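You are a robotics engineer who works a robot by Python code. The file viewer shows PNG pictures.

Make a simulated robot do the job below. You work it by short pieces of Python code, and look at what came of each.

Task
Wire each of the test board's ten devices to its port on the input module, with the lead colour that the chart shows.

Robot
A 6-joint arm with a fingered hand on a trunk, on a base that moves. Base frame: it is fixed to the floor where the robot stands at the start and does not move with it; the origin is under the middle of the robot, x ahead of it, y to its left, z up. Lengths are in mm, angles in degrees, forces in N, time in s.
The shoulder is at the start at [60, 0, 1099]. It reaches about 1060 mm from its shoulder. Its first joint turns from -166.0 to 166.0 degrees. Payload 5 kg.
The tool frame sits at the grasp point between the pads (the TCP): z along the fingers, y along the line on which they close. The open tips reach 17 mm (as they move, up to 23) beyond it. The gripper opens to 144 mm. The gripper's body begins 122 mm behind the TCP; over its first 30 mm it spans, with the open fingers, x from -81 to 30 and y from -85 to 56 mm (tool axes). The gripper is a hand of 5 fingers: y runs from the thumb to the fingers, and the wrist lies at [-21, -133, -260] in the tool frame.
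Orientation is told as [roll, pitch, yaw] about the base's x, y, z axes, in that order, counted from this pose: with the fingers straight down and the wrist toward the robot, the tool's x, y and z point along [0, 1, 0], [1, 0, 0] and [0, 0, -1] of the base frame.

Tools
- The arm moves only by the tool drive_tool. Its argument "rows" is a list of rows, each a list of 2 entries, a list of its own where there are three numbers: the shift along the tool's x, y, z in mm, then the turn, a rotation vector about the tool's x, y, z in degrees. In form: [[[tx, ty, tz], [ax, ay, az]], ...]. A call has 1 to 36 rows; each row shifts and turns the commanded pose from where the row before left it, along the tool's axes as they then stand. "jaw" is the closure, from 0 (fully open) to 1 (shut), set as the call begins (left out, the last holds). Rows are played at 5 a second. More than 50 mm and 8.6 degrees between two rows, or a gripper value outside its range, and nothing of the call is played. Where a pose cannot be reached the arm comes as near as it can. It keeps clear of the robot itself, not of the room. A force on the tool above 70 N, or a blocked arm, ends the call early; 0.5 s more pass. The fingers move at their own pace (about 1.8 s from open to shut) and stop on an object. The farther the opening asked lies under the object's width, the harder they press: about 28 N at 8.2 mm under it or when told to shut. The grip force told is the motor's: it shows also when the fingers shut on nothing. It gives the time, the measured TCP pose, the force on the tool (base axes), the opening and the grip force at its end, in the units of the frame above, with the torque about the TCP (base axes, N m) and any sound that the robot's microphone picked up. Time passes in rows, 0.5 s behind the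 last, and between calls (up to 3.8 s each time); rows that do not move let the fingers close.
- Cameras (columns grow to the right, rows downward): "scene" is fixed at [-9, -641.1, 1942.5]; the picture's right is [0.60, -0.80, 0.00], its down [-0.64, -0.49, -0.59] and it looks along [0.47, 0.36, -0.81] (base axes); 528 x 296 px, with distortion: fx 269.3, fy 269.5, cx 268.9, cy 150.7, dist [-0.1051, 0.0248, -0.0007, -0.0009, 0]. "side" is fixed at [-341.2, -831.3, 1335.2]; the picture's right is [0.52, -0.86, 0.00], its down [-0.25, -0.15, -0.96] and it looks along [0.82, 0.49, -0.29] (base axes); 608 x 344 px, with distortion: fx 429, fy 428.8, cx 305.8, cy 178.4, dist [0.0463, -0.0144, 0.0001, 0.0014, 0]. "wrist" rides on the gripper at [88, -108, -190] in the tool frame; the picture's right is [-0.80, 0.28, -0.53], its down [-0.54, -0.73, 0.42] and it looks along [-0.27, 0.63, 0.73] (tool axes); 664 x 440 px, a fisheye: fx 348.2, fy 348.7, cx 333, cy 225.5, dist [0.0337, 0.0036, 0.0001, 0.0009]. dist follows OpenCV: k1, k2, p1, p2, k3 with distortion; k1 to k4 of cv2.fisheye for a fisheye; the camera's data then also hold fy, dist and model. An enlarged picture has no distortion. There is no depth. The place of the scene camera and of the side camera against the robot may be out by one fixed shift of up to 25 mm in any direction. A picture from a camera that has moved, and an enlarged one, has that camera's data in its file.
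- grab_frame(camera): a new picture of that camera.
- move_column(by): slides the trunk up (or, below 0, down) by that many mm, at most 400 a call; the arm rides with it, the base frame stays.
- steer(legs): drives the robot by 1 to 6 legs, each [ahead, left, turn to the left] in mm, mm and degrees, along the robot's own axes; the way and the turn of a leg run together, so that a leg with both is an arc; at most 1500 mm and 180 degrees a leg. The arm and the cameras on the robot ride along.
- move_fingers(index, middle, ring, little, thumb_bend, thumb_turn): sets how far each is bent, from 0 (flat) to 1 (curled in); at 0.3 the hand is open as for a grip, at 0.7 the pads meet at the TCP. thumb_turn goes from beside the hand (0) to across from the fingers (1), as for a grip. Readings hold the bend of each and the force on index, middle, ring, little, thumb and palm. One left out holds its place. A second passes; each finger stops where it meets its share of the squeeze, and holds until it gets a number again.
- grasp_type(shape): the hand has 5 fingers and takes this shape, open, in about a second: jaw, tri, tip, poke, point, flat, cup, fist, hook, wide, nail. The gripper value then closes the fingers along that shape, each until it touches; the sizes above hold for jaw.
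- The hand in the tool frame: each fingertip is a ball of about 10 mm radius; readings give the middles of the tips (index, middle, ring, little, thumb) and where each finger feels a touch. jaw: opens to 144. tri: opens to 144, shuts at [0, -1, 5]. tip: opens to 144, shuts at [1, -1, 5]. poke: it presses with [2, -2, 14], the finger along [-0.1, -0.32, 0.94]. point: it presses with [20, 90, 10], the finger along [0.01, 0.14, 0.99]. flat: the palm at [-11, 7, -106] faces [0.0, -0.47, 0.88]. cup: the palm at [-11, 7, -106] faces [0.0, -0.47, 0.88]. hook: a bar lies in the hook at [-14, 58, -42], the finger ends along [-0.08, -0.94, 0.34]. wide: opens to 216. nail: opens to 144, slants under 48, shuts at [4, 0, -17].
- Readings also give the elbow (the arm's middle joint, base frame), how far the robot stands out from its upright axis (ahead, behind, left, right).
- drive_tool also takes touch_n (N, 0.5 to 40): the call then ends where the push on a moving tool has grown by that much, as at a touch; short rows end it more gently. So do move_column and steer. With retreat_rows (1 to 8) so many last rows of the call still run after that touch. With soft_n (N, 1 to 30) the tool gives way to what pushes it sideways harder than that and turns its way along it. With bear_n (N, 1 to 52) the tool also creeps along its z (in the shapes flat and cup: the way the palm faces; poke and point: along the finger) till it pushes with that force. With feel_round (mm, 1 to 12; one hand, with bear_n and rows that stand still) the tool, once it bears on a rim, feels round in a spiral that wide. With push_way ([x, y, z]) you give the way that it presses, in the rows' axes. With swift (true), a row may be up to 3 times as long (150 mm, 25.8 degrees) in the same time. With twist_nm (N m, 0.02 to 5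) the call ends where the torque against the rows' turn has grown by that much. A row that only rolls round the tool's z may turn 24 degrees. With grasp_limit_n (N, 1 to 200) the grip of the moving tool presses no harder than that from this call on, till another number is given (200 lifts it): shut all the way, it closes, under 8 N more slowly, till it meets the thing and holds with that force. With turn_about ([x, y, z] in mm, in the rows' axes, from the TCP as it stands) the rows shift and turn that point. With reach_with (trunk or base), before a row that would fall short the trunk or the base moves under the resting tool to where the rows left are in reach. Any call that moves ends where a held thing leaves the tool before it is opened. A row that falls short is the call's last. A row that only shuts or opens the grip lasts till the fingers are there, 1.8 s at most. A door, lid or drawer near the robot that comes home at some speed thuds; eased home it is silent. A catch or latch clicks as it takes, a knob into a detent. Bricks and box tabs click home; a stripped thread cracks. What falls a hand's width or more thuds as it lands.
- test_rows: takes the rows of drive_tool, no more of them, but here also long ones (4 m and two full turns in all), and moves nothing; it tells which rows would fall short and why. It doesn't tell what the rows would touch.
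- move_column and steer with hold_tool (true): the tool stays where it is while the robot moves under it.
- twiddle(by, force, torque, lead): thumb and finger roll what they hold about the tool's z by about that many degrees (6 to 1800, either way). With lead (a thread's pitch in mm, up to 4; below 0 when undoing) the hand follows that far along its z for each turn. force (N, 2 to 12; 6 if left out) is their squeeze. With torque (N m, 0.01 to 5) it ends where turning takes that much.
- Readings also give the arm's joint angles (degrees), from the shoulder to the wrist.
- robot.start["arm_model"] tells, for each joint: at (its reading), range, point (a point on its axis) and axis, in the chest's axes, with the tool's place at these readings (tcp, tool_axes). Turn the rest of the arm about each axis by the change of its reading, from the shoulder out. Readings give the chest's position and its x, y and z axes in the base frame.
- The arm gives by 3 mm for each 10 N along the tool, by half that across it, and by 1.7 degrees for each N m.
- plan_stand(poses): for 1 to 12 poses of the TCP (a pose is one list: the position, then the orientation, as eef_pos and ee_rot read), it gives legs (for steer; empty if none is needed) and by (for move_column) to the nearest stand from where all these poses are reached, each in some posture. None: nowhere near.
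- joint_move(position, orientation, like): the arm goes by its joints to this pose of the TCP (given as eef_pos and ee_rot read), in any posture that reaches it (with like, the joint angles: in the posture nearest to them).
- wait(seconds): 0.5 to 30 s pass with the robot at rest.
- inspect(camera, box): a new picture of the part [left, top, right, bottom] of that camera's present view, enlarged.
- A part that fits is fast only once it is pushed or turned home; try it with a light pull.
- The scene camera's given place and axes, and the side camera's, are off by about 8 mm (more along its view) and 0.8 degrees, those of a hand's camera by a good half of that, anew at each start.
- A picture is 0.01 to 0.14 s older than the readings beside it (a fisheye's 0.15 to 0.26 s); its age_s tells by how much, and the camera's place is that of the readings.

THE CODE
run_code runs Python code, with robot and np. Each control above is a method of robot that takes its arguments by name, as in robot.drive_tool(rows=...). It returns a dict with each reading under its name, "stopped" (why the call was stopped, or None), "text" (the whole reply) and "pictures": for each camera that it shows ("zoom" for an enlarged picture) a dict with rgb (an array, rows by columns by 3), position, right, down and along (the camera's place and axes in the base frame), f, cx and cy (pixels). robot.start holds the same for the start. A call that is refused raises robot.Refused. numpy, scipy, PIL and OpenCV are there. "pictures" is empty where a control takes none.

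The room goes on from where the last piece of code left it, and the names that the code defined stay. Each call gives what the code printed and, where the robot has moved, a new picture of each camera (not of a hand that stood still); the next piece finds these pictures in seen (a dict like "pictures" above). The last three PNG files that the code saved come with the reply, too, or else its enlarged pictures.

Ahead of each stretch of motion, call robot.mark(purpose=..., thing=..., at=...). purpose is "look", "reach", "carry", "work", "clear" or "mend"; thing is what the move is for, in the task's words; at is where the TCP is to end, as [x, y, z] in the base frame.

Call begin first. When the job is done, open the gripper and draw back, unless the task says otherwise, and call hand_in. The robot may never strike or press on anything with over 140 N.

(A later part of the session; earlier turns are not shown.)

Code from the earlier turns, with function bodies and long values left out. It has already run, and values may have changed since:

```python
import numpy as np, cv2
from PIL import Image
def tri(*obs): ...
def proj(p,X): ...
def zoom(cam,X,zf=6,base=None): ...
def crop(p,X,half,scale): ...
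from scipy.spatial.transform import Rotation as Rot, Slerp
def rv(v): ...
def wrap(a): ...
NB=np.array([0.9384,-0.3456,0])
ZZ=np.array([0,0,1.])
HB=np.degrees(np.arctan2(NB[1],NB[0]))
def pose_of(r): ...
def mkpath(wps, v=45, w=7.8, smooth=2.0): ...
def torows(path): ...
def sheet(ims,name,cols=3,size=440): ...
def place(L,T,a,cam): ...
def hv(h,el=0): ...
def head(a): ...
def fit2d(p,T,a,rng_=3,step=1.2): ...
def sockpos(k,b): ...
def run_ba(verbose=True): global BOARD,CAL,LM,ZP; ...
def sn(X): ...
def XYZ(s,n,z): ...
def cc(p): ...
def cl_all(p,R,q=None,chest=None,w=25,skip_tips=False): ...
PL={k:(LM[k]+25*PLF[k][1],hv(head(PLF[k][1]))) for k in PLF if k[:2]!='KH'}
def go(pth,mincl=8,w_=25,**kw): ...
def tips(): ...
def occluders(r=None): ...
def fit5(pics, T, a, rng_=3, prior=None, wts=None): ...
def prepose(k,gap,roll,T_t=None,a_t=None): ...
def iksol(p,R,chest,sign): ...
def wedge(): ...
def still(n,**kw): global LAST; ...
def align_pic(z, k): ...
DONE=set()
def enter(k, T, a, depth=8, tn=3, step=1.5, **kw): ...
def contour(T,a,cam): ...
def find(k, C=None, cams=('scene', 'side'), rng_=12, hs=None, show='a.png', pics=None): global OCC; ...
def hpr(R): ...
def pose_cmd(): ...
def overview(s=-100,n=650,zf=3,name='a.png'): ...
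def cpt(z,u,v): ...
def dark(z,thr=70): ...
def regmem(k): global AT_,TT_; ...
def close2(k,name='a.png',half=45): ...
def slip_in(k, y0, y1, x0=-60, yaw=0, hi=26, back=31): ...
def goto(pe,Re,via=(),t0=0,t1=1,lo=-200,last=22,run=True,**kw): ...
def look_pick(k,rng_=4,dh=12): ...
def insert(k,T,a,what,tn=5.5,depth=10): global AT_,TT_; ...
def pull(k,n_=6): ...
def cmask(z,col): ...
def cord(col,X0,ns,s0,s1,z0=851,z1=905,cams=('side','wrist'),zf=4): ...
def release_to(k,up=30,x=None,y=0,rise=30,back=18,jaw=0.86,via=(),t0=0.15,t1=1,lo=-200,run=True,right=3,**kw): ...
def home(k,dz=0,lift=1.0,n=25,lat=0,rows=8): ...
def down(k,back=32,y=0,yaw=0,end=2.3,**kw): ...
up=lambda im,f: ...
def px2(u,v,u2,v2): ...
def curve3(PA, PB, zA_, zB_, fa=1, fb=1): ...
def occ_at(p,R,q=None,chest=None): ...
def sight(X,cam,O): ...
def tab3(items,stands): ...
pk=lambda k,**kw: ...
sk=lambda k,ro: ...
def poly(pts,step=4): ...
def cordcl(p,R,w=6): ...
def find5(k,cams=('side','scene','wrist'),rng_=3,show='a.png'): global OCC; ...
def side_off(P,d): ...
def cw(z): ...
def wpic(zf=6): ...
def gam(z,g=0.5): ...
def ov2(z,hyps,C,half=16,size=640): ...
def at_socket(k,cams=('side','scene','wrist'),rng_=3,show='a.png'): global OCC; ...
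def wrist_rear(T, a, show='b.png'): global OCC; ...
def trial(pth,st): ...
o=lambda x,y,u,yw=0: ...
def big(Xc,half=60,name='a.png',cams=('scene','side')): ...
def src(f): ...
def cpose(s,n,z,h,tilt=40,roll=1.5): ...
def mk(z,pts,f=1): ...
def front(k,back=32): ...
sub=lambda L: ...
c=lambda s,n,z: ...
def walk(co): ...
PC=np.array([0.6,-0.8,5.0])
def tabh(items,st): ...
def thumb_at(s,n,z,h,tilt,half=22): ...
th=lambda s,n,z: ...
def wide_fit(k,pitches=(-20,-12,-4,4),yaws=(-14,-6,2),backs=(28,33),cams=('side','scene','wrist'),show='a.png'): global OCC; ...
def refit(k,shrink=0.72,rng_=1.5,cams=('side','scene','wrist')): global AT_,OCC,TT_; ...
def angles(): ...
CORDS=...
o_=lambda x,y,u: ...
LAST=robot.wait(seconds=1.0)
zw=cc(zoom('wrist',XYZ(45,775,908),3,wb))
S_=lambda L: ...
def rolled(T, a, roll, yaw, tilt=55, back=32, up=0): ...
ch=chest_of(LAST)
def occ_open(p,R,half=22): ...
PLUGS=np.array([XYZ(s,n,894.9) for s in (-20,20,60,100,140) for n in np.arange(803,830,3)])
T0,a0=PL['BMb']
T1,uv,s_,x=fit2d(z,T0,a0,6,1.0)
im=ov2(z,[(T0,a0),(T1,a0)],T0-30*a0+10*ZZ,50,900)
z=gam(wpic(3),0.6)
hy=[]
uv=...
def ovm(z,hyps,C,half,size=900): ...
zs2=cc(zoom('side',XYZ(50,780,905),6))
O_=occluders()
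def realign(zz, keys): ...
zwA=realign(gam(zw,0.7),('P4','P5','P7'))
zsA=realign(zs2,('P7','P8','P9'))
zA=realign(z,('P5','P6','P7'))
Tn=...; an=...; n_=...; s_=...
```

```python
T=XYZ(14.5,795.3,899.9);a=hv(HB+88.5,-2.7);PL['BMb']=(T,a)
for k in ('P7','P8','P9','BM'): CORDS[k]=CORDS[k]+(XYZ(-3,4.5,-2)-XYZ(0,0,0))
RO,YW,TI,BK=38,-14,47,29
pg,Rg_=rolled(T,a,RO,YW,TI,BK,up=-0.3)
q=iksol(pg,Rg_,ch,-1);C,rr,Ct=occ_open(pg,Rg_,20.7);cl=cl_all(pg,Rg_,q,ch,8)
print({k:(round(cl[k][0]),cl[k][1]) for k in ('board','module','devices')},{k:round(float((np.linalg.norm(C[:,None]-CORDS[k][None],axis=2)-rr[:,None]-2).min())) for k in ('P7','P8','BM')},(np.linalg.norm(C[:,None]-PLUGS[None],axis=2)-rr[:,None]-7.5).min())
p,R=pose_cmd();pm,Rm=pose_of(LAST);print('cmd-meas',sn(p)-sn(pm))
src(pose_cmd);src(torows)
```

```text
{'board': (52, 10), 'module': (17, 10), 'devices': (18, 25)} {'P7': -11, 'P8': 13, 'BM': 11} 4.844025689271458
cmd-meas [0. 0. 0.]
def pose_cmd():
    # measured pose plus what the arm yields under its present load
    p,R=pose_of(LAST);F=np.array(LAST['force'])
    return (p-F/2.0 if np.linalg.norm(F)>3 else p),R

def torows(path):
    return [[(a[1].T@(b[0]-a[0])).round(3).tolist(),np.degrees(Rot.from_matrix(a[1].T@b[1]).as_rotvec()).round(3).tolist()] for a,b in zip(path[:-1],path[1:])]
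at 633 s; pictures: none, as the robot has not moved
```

```python
p,R=pose_cmd()
o_=lambda u:rolled(T,a,RO,YW,TI,BK,up=u)
go(mkpath([(p,R),o_(18)+(7,),o_(7)+(5,),o_(0)+(3,)],45,8,1),w_=8,touch_n=4);tips()
OCC=occluders();z=gam(wpic(5),0.6)
T1,uv,s_,x=fit2d(z,T,a,6,1.0);p,R=pose_of(LAST);P=p+R@PC;c=T1+((P-T1)@a)*a
print('moved',sn(T1)-sn(T),s_,'axis off pinch (tool)',R.T@(c-P))
Image.fromarray(ovm(z,[(T,a,(255,0,0)),(T1,a,(0,255,0))],P,36,800)).save('a.png')
```

```text
rows 8 ik True q end [   8.    48.5   86.5 -110.2  -73.9  -35.3] limit margin 53 (J4) min|J5| 74 max step 3 clear 18 devices #25
t 634.6 stopped None | sn [ 48.5 790.5 903. ] rpy [-54.5, 37.0, 143.0] | F [-0.4, 0.5, 0.6] M [-0.02, 0.03, -0.05] | w 20.9 grip 0.0 ff [0.0, 0.0, 0.1, 0.0, 0.1, 0.0] | q [   8.3   48.7   86.2 -110.2  -74.6  -34.9]
   err [ 2.3 -0.4 -0.5] 0.47
   tips [ 0.6 20.2  6.2] [  0.2 -21.2   4.3] height [37.7 63.8]
moved [ 0.9  0.2 -2. ] 0.5682364260744036 axis off pinch (tool) [1.2 0.5 0.9]
at 635 s; pictures: scene, wrist, side, a.png
```

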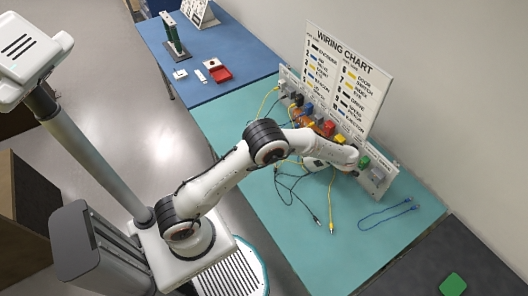

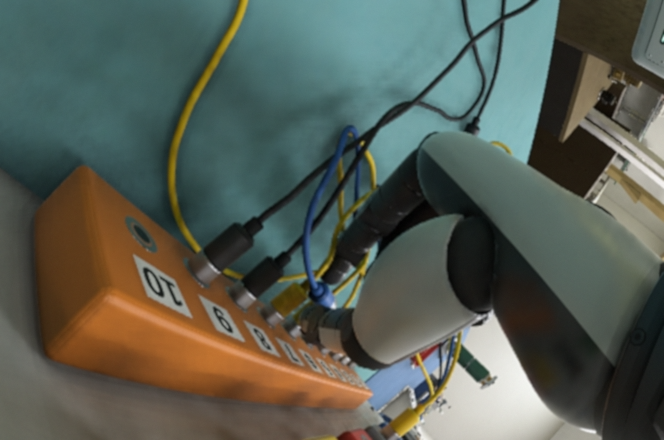

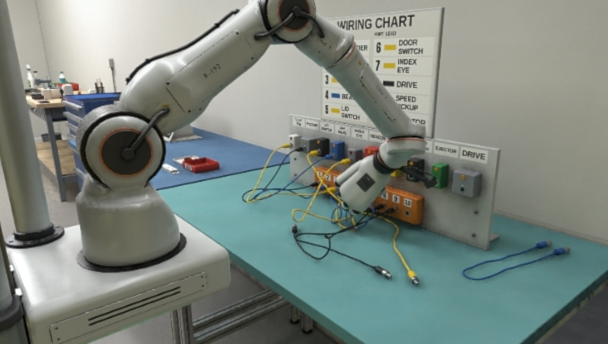

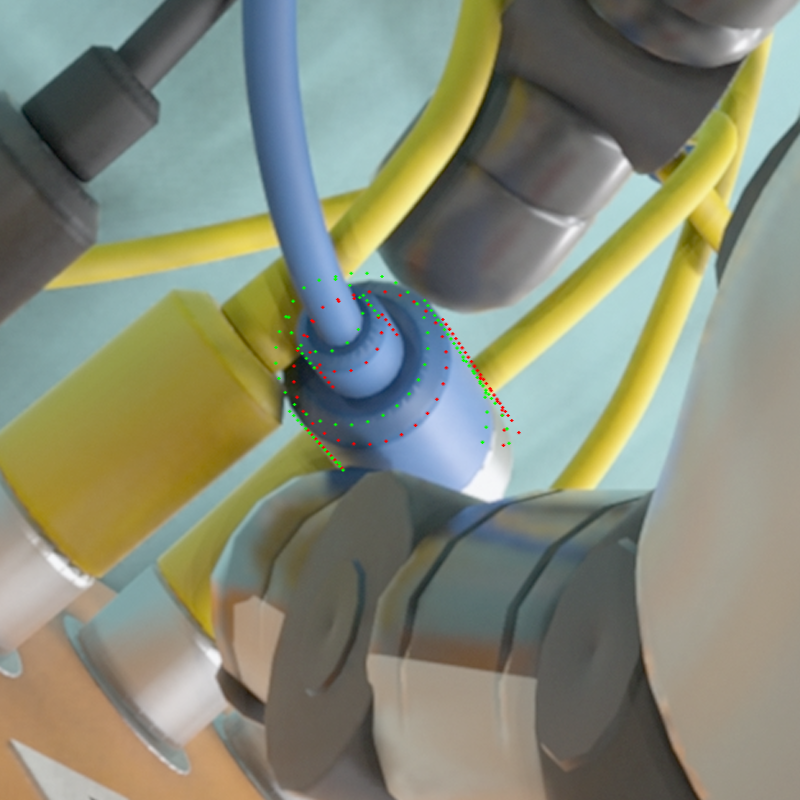

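```python
still(5,jaw=1.0,grasp_limit_n=6);tips();wedge()
p,R=pose_of(LAST);f=np.array(LAST['fingertips']);t=LAST['touch'];at=R.T@a
for i in (0,4):
    if t[i] is not None:
        d=np.array(t[i])-f[i];dn=np.cross(at,[0,1,0]);dn/=np.linalg.norm(dn);dn*=np.sign(dn[0]);print(i,'below',round(float(d@dn),1),'along',round(float(d@at),1),'y',round(d[1],1))
OCC=occluders();z=gam(wpic(5),0.6);P=p+R@PC
Image.fromarray(ovm(z,[(T,a,(255,0,0))],P,36,800)).save('a.png')
```

```text
t 637.1 stopped None | sn [ 48.5 790.6 903.4] rpy [-54.5, 37.0, 143.0] | F [-0.2, 0.9, -0.7] M [0.02, 0.01, -0.04] | w 8.7 grip 6.0 ff [6.0, 0.0, 0.0, 0.0, 6.1, 0.1] | q [   8.3   48.6   86.3 -110.2  -74.5  -34.9]
   touch [[0.9, 8.1, 6.7], None, None, None, [1.4, -7.9, 3.2]]
   tips [ 2.  14.6  5.7] [ -0.3 -16.7   4.1] height [40.8 61.9]
   touch-tip [-1.1 -6.5  1. ] [ 1.7  8.8 -0.9] tips apart 31.4
0 below -0.1 along -0.2 y -6.5
4 below 0.6 along 0.4 y 8.8
at 637 s; pictures: scene, wrist, side, a.png
```

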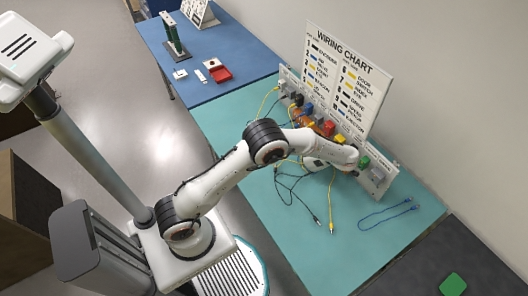

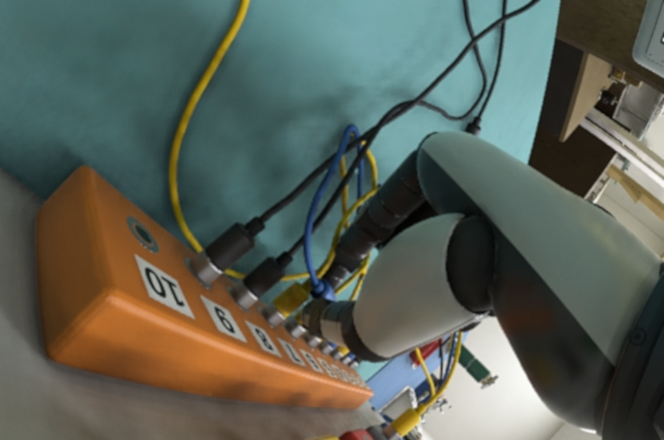

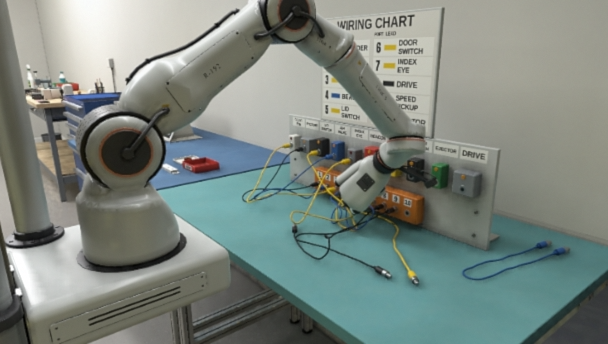

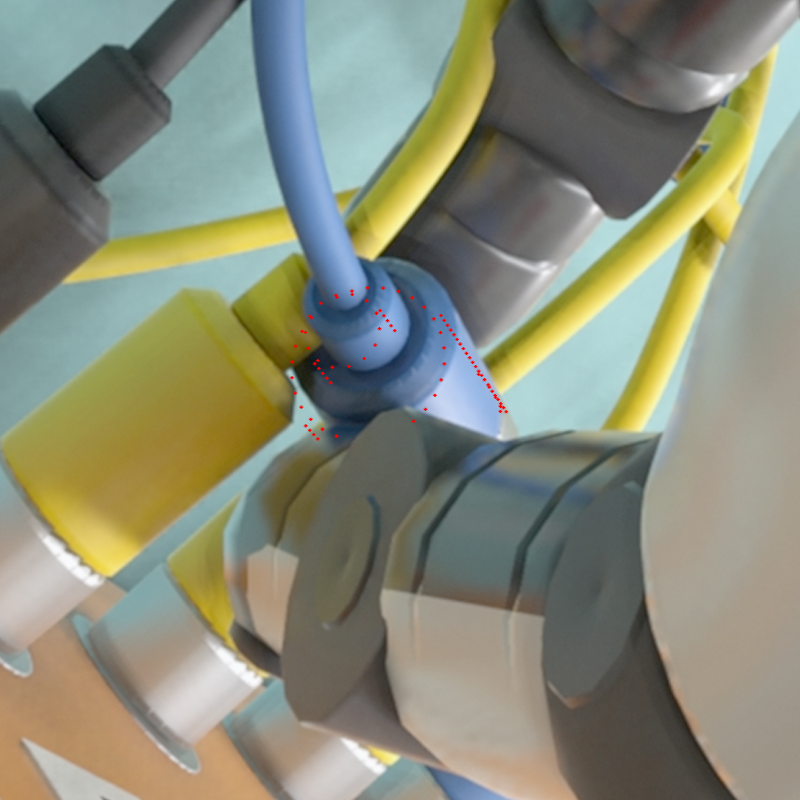

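```python
p,R=pose_cmd();f=np.array(LAST['fingertips']);mid=p+R@((f[0]+f[4])/2)
at=R.T@a;print(at,np.degrees(np.arcsin(at[1])))
at[1]*=0.45;at/=np.linalg.norm(at);AT_=at;TT_=R.T@(mid-p)+31.5*at
l=np.cross(ZZ,a);l/=np.linalg.norm(l);ur=rv(-a*RO)@np.cross(a,l)
pe,Re=prepose('D6',12,6);print(hpr(Re),sn(pe))
sl=Slerp([0,1],Rot.from_matrix([R,Re]));S=lambda t:sl([t]).as_matrix()[0]
wps=[(p,R),(p+10*ur,R,6),(p+32*ur,R,14),(XYZ(48,756,960),S(0.3)),(XYZ(42,752,992),S(0.8)),(pe-22*NB+[0,0,3],Re),(pe,Re,14)]
pth=mkpath(wps,40,8,2)
robot.mark(purpose='carry',thing='blue lead, plug for BEACON',at=prepose('D6',-12,6)[0].round().tolist())
go(pth,w_=8,grasp_limit_n=14);wedge();print(angles())
res,pics=wide_fit('D6',pitches=(-12,-4,4),yaws=(-4,4,12),backs=(29,33))
```

```text
[-0.7  0.2  0.7] 14.160627797949905
(np.float64(-6.512914263001903), np.float64(46.39178189913059), np.float64(5.961557654147156)) [  36.   785.2 1004.1]
rows 19 ik True q end [  2.   24.1 118.  -59.7 -46.2  -1.7] limit margin 25 (J3) min|J5| 46 max step 5 clear 18 devices #25
t 641.3 stopped None | sn [  32.5  784.1 1004.6] rpy [-46.5, -5.8, 64.1] | F [0.3, 0.3, -0.2] M [-0.04, 0.03, 0.0] | w 8.7 grip 14.1 ff [13.8, 0.0, 0.1, 0.0, 14.0, 0.0] | q [  2.   24.  117.9 -60.1 -46.4  -1.6]
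   err [-3.5 -1.1  0.5] 0.42
   touch [[0.1, 7.1, 6.3], None, None, None, [0.9, -7.6, 4.0]]
   touch-tip [-1.  -7.6  0.6] [0.7 8.5 0.3] tips apart 30.9
[-2.4, 4.8]
   sockets side [('D6', [0.2, -0.0], 0.95), ('D7', [0.1, 0.0], 0.93)]
   sockets scene [('D6', [-0.4, 0.1], 0.84), ('D7', [0.1, 0.3], 0.76), ('D8', [0.1, 0.6], 0.48)]
[ -4.1 -14.5   1.6] yaw -2.1 pitch 1.3 [0.28, 0.66, 0.55] [48, 45, 79]
[ -4.2 -14.5   1.7] yaw -2.1 pitch 1.3 [0.28, 0.66, 0.55] [48, 45, 79]
[ -4.2 -14.5   1.6] yaw -2.1 pitch 1.3 [0.28, 0.66, 0.55] [48, 45, 79]
[ -4.2 -14.5   1.6] yaw -2.1 pitch 1.3 [0.28, 0.66, 0.55] [48, 45, 79]
[ -4.1 -14.5   1.6] yaw -2.1 pitch 1.3 [0.28, 0.66, 0.55] [48, 45, 79]
at 642 s; pictures: scene, wrist, side, 1451_zoom.png, 1452_zoom.png, 1454_zoom.png
```

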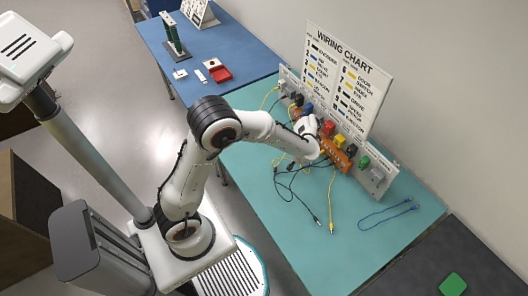

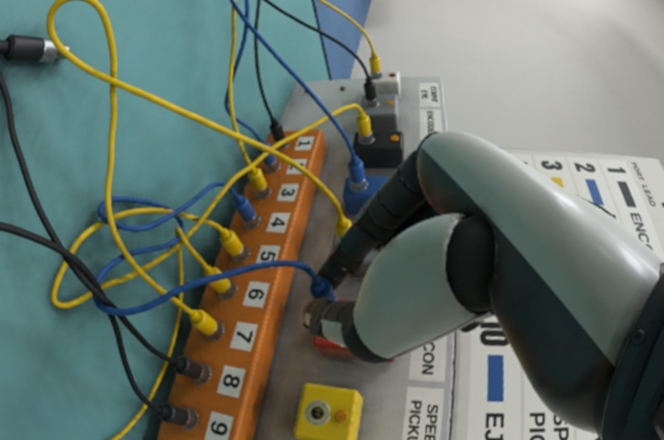

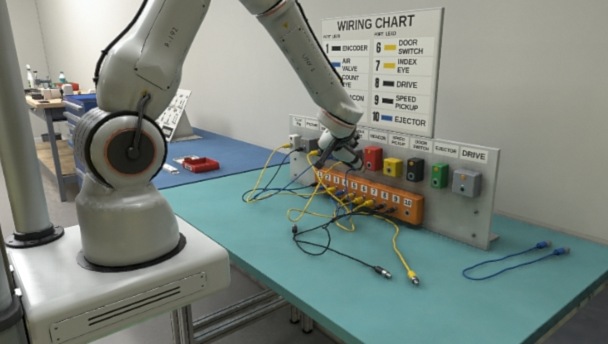

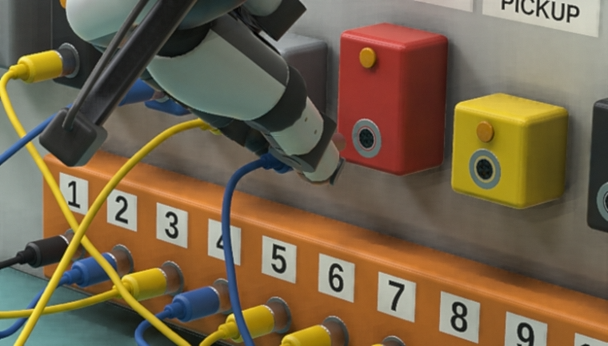

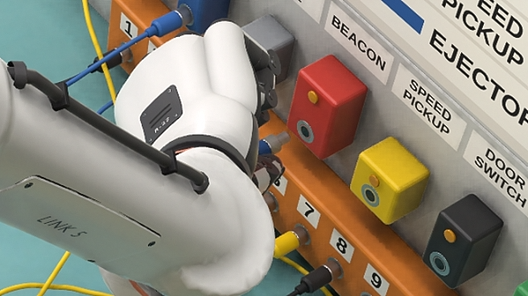

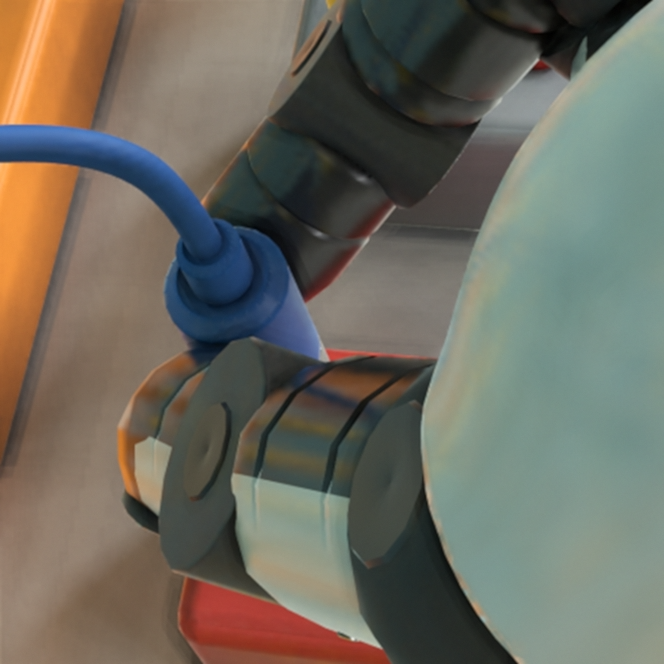

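```python
_,T,a,_,_=res[0];p,R=pose_of(LAST);TT_,AT_=R.T@(T-p),R.T@a
T,a=at_socket('D6',rng_=1.5)
```

```text
sockets side [('D6', [0.2, -0.0], 0.95), ('D7', [0.1, 0.0], 0.94)]
   sockets scene [('D6', [-0.4, 0.2], 0.84), ('D7', [0.1, 0.3], 0.76), ('D8', [0.2, 0.7], 0.49)]
   in hand: tip [-20.4   1.7  25.4] tilt 45.2 yaw 2.9 pinch 29.6 behind tip, axis off pinch [-0.2  0.8 -0.3] [0.26, 0.67, 0.51] [49, 45, 76]
   tip minus socket (s,n,z) [ -2.9 -15.    2.1] axis: right 3.3 up 1.5 deg
at 644 s; pictures: a.png
```

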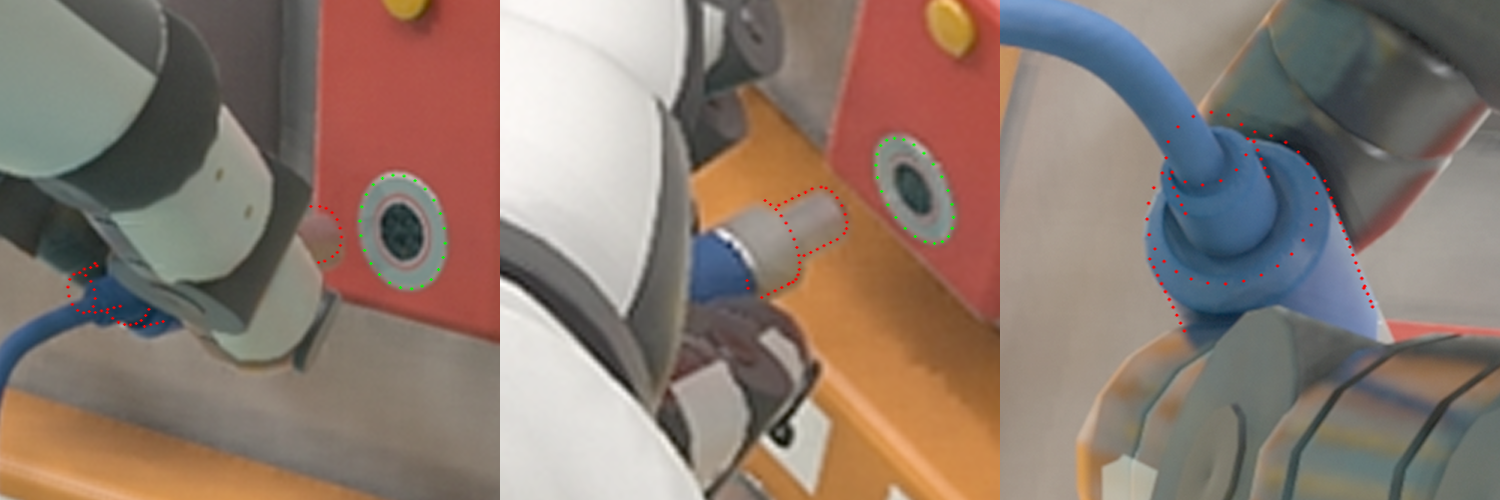

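```python
p,R=pose_of(LAST);O=occluders();OCC=(O[0],O[1]*0.8);X=sockpos('D6',BOARD)
pics=[gam(wpic(),0.6) if c=='wrist' else gam(align_pic(cc(zoom(c,X-12*NB,6)),'D6'),0.7) for c in ('side','scene','wrist')]
out=[]
for yw in (-4,2,6,10):
    for pt in (-4,2,8):
        for ds in (-3,-6):
            a0=hv(HB+yw,pt);T_,a_,s_,n_=fit5(pics,X+XYZ(ds,-13,2)-XYZ(0,0,0),a0,1.5);out.append((np.mean(s_),T_,a_,s_,n_))
out.sort(key=lambda r:-r[0])
for r in out[::2][:10]: print(sn(r[1])-sn(X),'yaw %.1f pitch %.1f'%(wrap(head(r[2])-HB),np.degrees(np.arcsin(r[2][2]))),r[3],r[4])
T,a=out[0][1:3];OCC=(O[0],O[1]*0.01);sheet([ov2(z,[(T,a)],T-{'side':22,'scene':10,'wrist':36}[c]*a,{'side':36,'scene':25,'wrist':22}[c],600) for c,z in zip(('side','scene','wrist'),pics)],'a.png',3,600);OCC=O
```

```text
sockets side [('D6', [0.2, -0.0], 0.95), ('D7', [0.1, 0.0], 0.94)]
   sockets scene [('D6', [-0.4, 0.1], 0.84), ('D7', [0.2, 0.3], 0.76), ('D8', [0.2, 0.6], 0.49)]
[ -2.9 -15.2   2.6] yaw -3.3 pitch 2.4 [0.19, 0.67, 0.55] [71, 68, 90]
[ -2.7 -15.5   2.9] yaw -3.5 pitch 2.8 [0.18, 0.66, 0.56] [71, 69, 89]
[ -2.7 -15.5   2.9] yaw -3.5 pitch 2.8 [0.18, 0.66, 0.56] [71, 69, 89]
[ -2.7 -15.5   2.9] yaw -3.5 pitch 2.8 [0.18, 0.66, 0.56] [71, 69, 89]
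[ -2.4 -15.6   3.1] yaw -3.7 pitch 3.0 [0.18, 0.67, 0.55] [71, 68, 89]
[ -2.7 -15.5   3. ] yaw -3.5 pitch 2.8 [0.18, 0.66, 0.56] [71, 69, 89]
[ -2.9 -15.3   2.5] yaw -3.2 pitch 2.1 [0.18, 0.67, 0.55] [71, 68, 90]
[ -2.4 -15.5   3.1] yaw -3.7 pitch 3.0 [0.18, 0.66, 0.55] [70, 69, 90]
[ -2.7 -15.4   2.8] yaw -3.4 pitch 2.6 [0.18, 0.66, 0.55] [71, 69, 89]
[ -2.9 -15.2   2.6] yaw -3.2 pitch 2.2 [0.18, 0.66, 0.55] [72, 70, 90]
at 644 s; pictures: a.png
```

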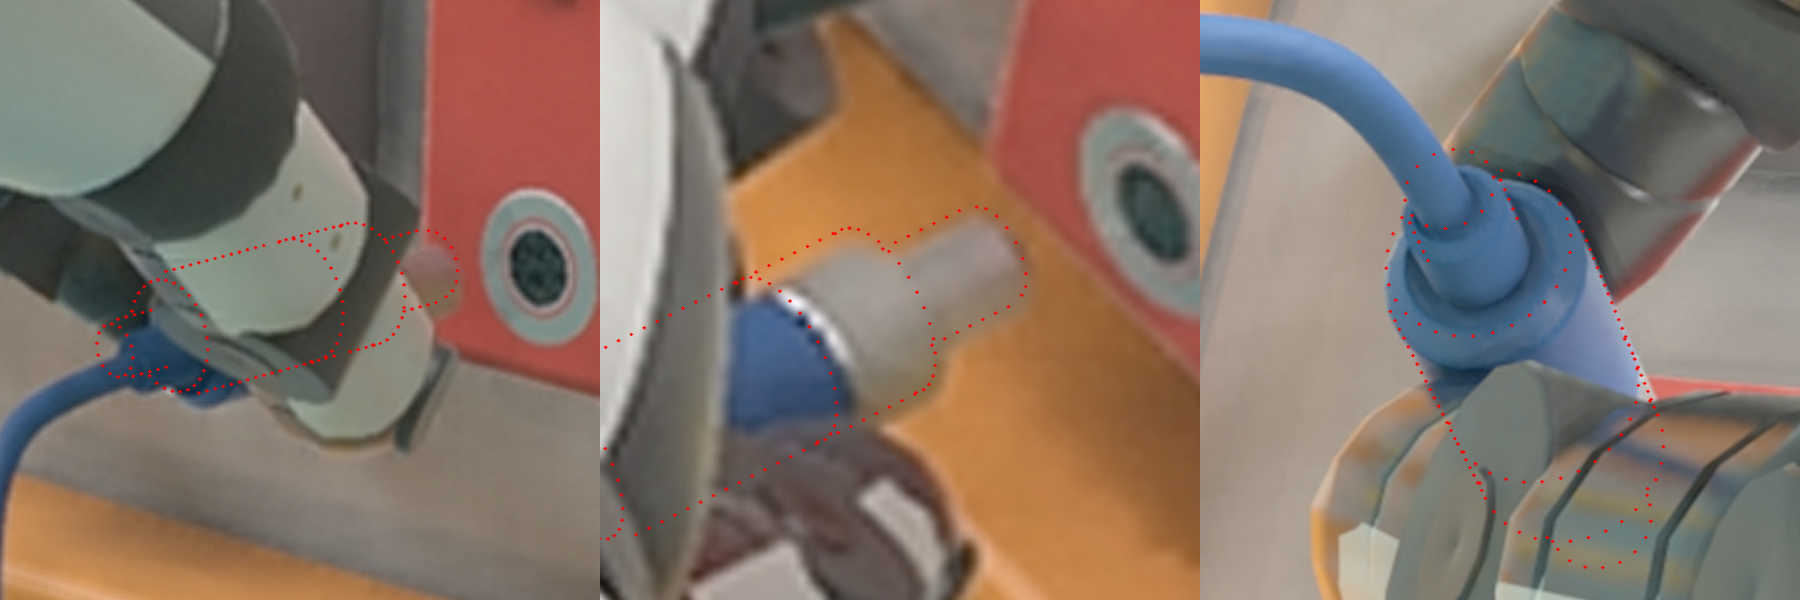

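```python
def crp(z,C,half,size=600):
    s=z['f']/((C-z['position'])@z['along']);return crop(z,C,half*s,size/(2*half*s))
cs=[crp(z,T-{'side':22,'scene':10,'wrist':36}[c]*a,{'side':36,'scene':25,'wrist':22}[c]) for c,z in zip(('side','scene','wrist'),pics)]
Tt,e=tri((cs[0],443,278),(cs[1],1003-600,252));print(sn(Tt)-sn(X),e)
Tb,e=tri((cs[0],135,352),(cs[2],1448-1200,207));print(sn(Tb)-sn(X),e,np.linalg.norm(Tt-Tb))
a2=(Tt-Tb)/np.linalg.norm(Tt-Tb);print(wrap(head(a2)-HB),np.degrees(np.arcsin(a2[2])))
f=np.array(LAST['fingertips']);t=np.array([LAST['touch'][0],LAST['touch'][4]]);print('touch mid',sn(p+R@t.mean(0))-sn(X),'tips mid',sn(p+R@(f[0]+f[4])/2)-sn(X))
OCC=(O[0],O[1]*0.01);sheet([ov2(z,[(Tt,a2)],T-{'side':22,'scene':10,'wrist':36}[c]*a,{'side':36,'scene':25,'wrist':22}[c],600) for c,z in zip(('side','scene','wrist'),pics)],'a.png',3,600);OCC=O
```

```text
[ -3.8 -13.2   0.2] [0.2, 0.2]
[ -6.4 -62.7  -0.6] [0.1, 0.1] 49.5836641982169
-3.032092840829563 0.9410505871488297
touch mid [ -4.2 -44.1   0.7] tips mid [ -3.8 -44.6   0.9]
at 644 s; pictures: a.png
```

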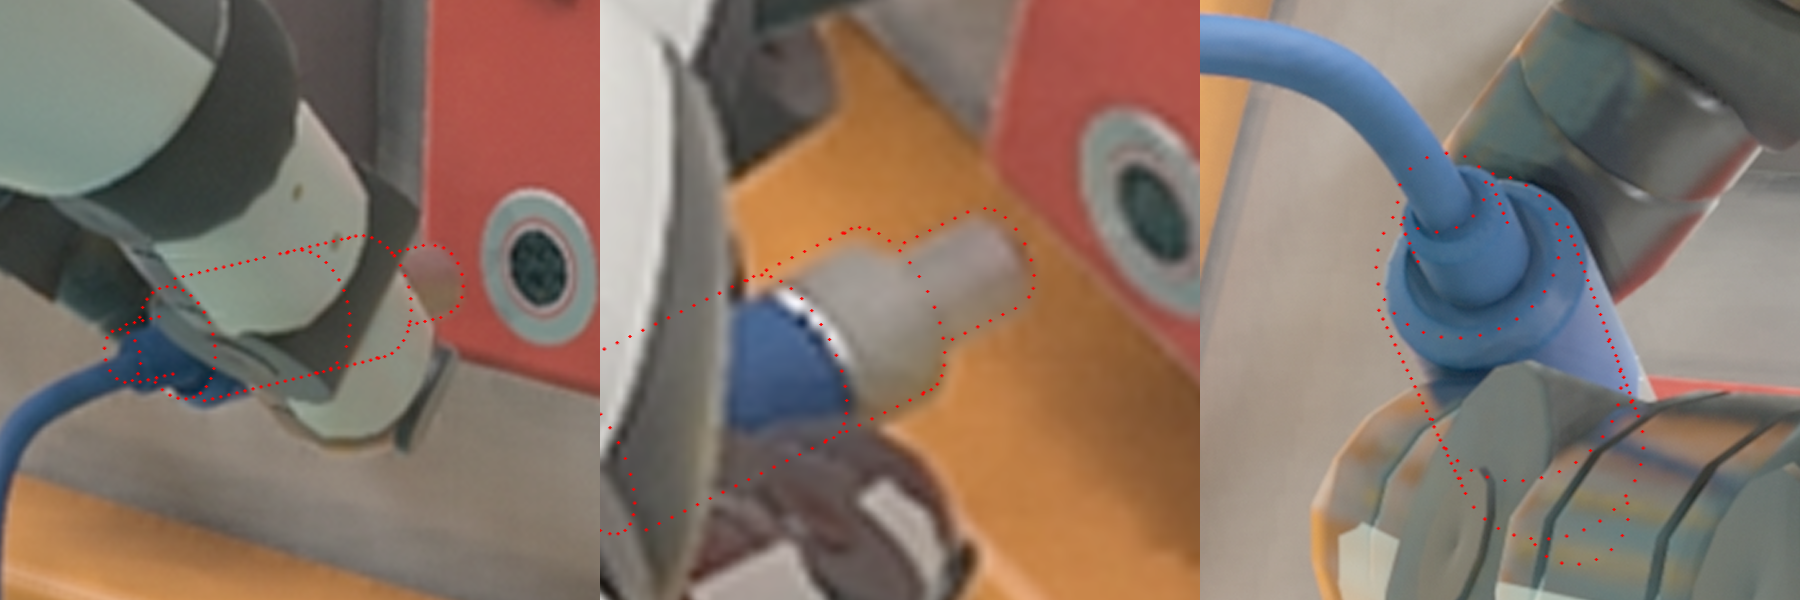

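```python
T=X+XYZ(-3.8,-13.5,0.5)-XYZ(0,0,0);a=hv(HB,0)
OCC=(O[0],O[1]*0.01);sheet([ov2(z,[(T,a)],T-{'side':22,'scene':10,'wrist':36}[c]*a,{'side':36,'scene':25,'wrist':22}[c],600) for c,z in zip(('side','scene','wrist'),pics)],'b.png',3,600);OCC=O
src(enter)
insert('D6',T,a,'blue lead into BEACON',tn=6.5);print(angles())
```

```text
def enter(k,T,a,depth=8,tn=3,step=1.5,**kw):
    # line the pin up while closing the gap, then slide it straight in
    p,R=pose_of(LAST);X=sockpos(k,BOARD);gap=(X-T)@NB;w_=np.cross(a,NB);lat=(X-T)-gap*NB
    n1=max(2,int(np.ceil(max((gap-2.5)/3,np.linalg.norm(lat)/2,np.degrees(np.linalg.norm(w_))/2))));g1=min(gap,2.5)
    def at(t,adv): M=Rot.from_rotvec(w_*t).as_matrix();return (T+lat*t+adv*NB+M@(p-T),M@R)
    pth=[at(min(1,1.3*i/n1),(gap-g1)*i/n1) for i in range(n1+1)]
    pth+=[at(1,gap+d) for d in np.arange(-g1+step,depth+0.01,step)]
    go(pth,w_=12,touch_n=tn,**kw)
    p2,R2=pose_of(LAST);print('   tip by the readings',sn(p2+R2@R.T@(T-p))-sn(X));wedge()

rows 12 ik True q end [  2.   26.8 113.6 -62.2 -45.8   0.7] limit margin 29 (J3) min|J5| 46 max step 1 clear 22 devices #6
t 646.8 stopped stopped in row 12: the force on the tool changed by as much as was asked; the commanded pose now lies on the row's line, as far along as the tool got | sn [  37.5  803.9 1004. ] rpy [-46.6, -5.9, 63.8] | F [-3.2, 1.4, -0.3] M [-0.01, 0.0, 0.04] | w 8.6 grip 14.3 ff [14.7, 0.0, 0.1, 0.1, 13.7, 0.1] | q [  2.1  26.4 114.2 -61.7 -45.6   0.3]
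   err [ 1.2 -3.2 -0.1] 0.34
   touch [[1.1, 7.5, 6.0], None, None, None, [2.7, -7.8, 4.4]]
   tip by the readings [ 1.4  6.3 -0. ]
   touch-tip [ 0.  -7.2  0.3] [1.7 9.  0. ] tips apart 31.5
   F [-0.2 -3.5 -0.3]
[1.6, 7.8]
at 647 s; pictures: scene, wrist, side, b.png, a.png
```

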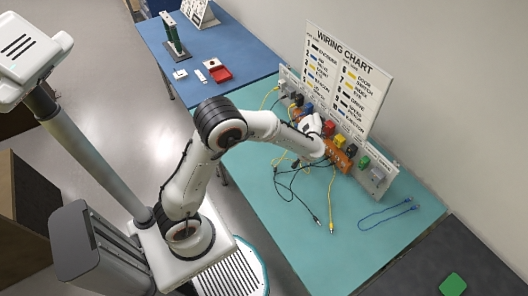

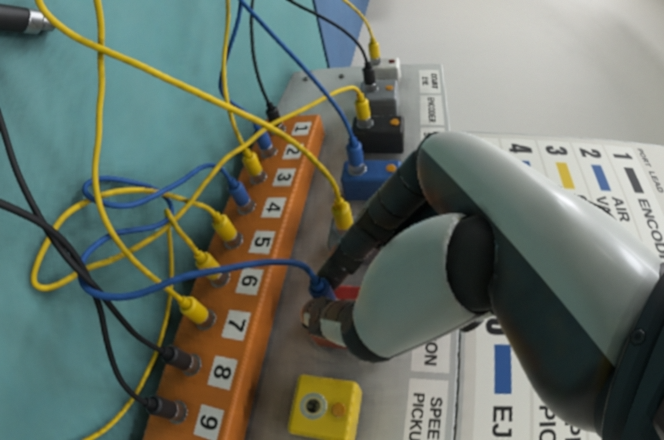

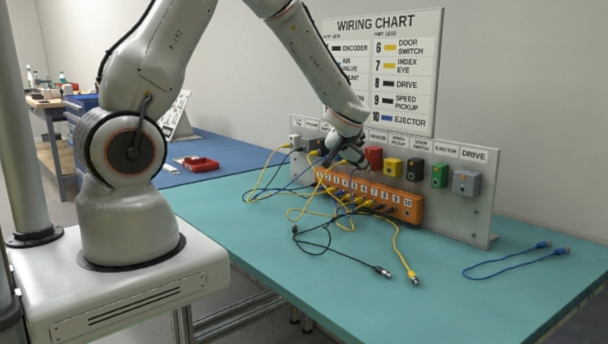

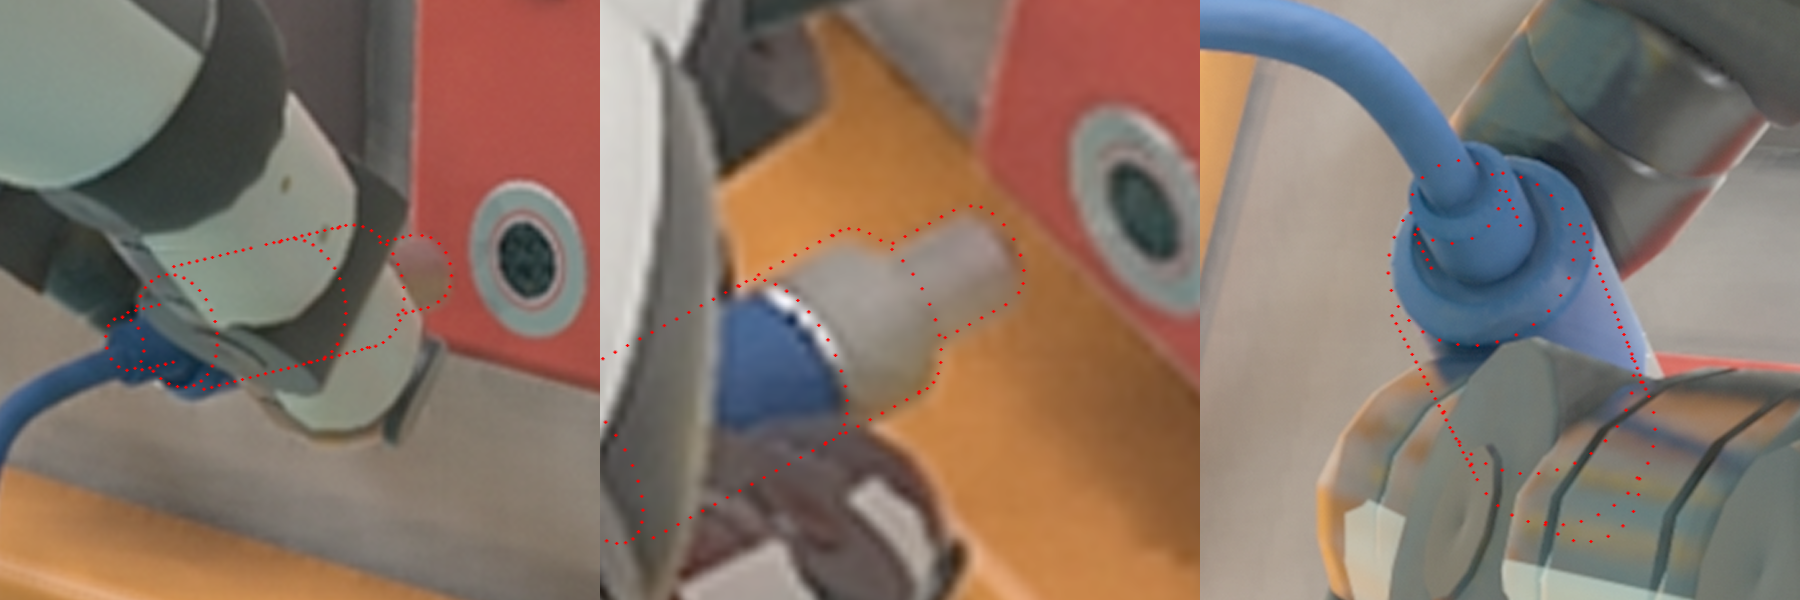

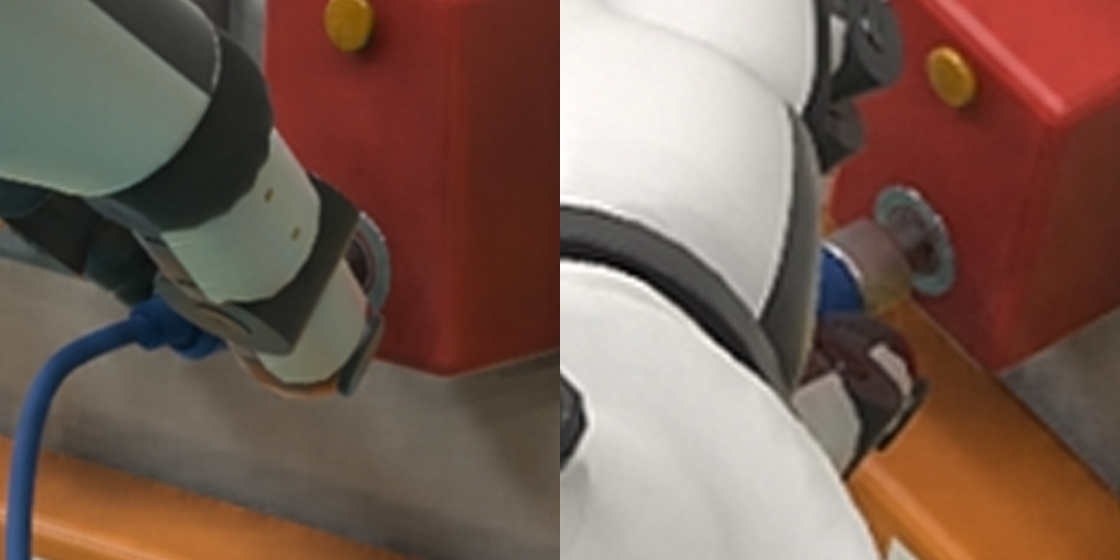

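```python
ok=home('D6',lift=2.3,lat=0.9);print(ok,sorted(DONE))
```

```text
t 647.8 stopped None | sn [  37.   805.  1003.8] rpy [-46.6, -5.9, 63.8] | F [-1.2, 1.5, -0.5] M [0.0, 0.0, 0.02] | w 7.7 grip 28.1 ff [26.5, 0.1, 0.0, 0.0, 25.7, 0.1] | q [  2.1  26.4 114.2 -61.7 -45.7   0.3]
   touch [[2.0, 7.4, 6.2], None, None, None, [1.3, -6.6, 3.8]]
   touch-tip [-1.3 -6.6  0.6] [ 0.   8.  -0.5] tips apart 28.7
   F [-1.  -1.6 -0.5]
t 649.6 stopped None | sn [  37.8  814.4 1005.4] rpy [-46.1, -5.7, 64.1] | F [-23.2, 8.7, 0.0] M [0.0, 0.14, 0.1] | w 8.1 grip 28.3 ff [31.2, 0.0, 0.0, 0.0, 31.5, 0.0] | q [  2.2  27.6 111.6 -64.6 -45.3   3.2]
    heard snap
   touch [[2.0, 7.9, 6.1], None, None, None, [3.4, -7.3, 3.8]]
   touch-tip [-1.3 -6.1  0.5] [1.7 7.7 0.5] tips apart 29.1
   F [ -0.3 -24.8   0. ] advance [0.8 9.4 1.6] heard snap
t 651.1 stopped None | sn [  38.4  810.9 1004.6] rpy [-46.6, -5.8, 63.7] | F [7.0, -0.1, -2.0] M [0.0, 0.04, 0.02] | w 7.4 grip 28.1 ff [26.7, 0.0, 0.0, 0.0, 25.1, 0.0] | q [  2.2  26.7 113.3 -62.3 -45.6   1. ]
   touch [[1.4, 8.0, 5.9], None, None, None, [0.5, -6.5, 3.5]]
   pull [-2.3  6.6 -2. ] moved [ 0.6 -3.5 -0.8] HOLDS
True ['D1', 'D2', 'D3', 'D4', 'D5', 'D6', 'P1', 'P2', 'P3', 'P4', 'P5', 'P6', 'P7', 'P8', 'P9']
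at 651 s; pictures: scene, wrist, side, a.png
```

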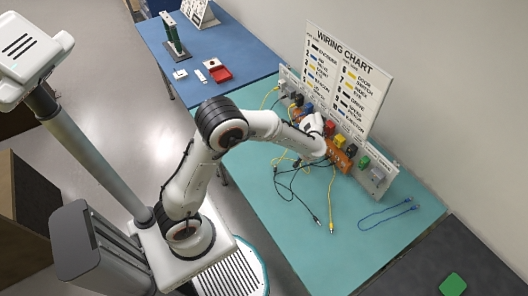

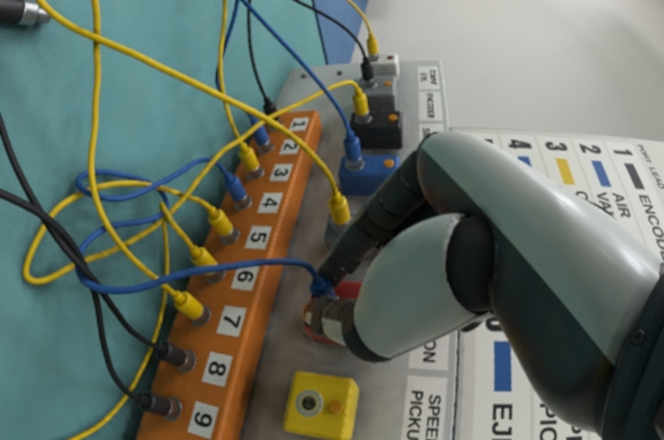

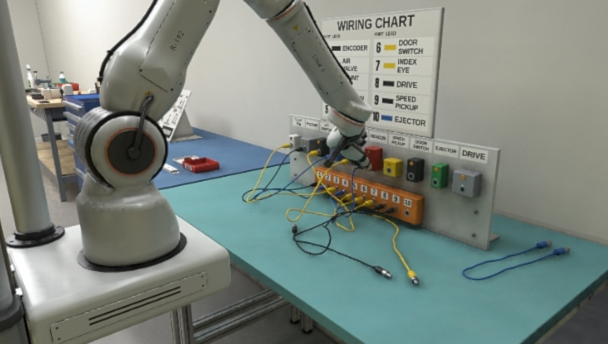

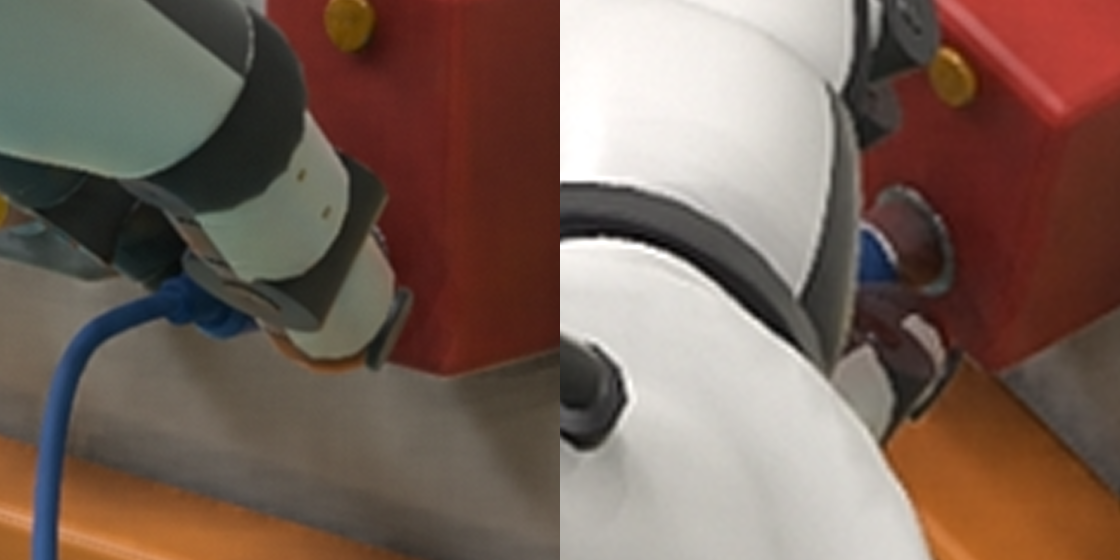

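```python
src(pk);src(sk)
ims=[]
for k in ('BRa','BRb','YXb','KBa','KAb'):
    h=wrap(head(PL[k][1])-HB);print(k,sn(PL[k][0]),round(h));ims+=find(k,rng_=8,hs=np.arange(h-20,h+21,5),show=None)
sheet(ims,'a.png',4,420)
zo=overview(220,720,2.2,'b.png')
```

```text
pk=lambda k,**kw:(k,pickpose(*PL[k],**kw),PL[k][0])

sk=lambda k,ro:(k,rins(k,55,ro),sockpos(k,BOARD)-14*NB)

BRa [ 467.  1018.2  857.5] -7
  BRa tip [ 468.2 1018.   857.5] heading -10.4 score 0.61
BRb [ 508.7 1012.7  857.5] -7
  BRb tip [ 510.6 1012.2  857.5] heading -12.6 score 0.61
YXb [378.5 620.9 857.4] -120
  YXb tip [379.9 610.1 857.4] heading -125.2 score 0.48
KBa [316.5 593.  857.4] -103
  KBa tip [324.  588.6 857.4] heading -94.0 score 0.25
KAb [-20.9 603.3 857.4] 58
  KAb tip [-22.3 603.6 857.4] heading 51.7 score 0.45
at 651 s; pictures: a.png, b.png
```

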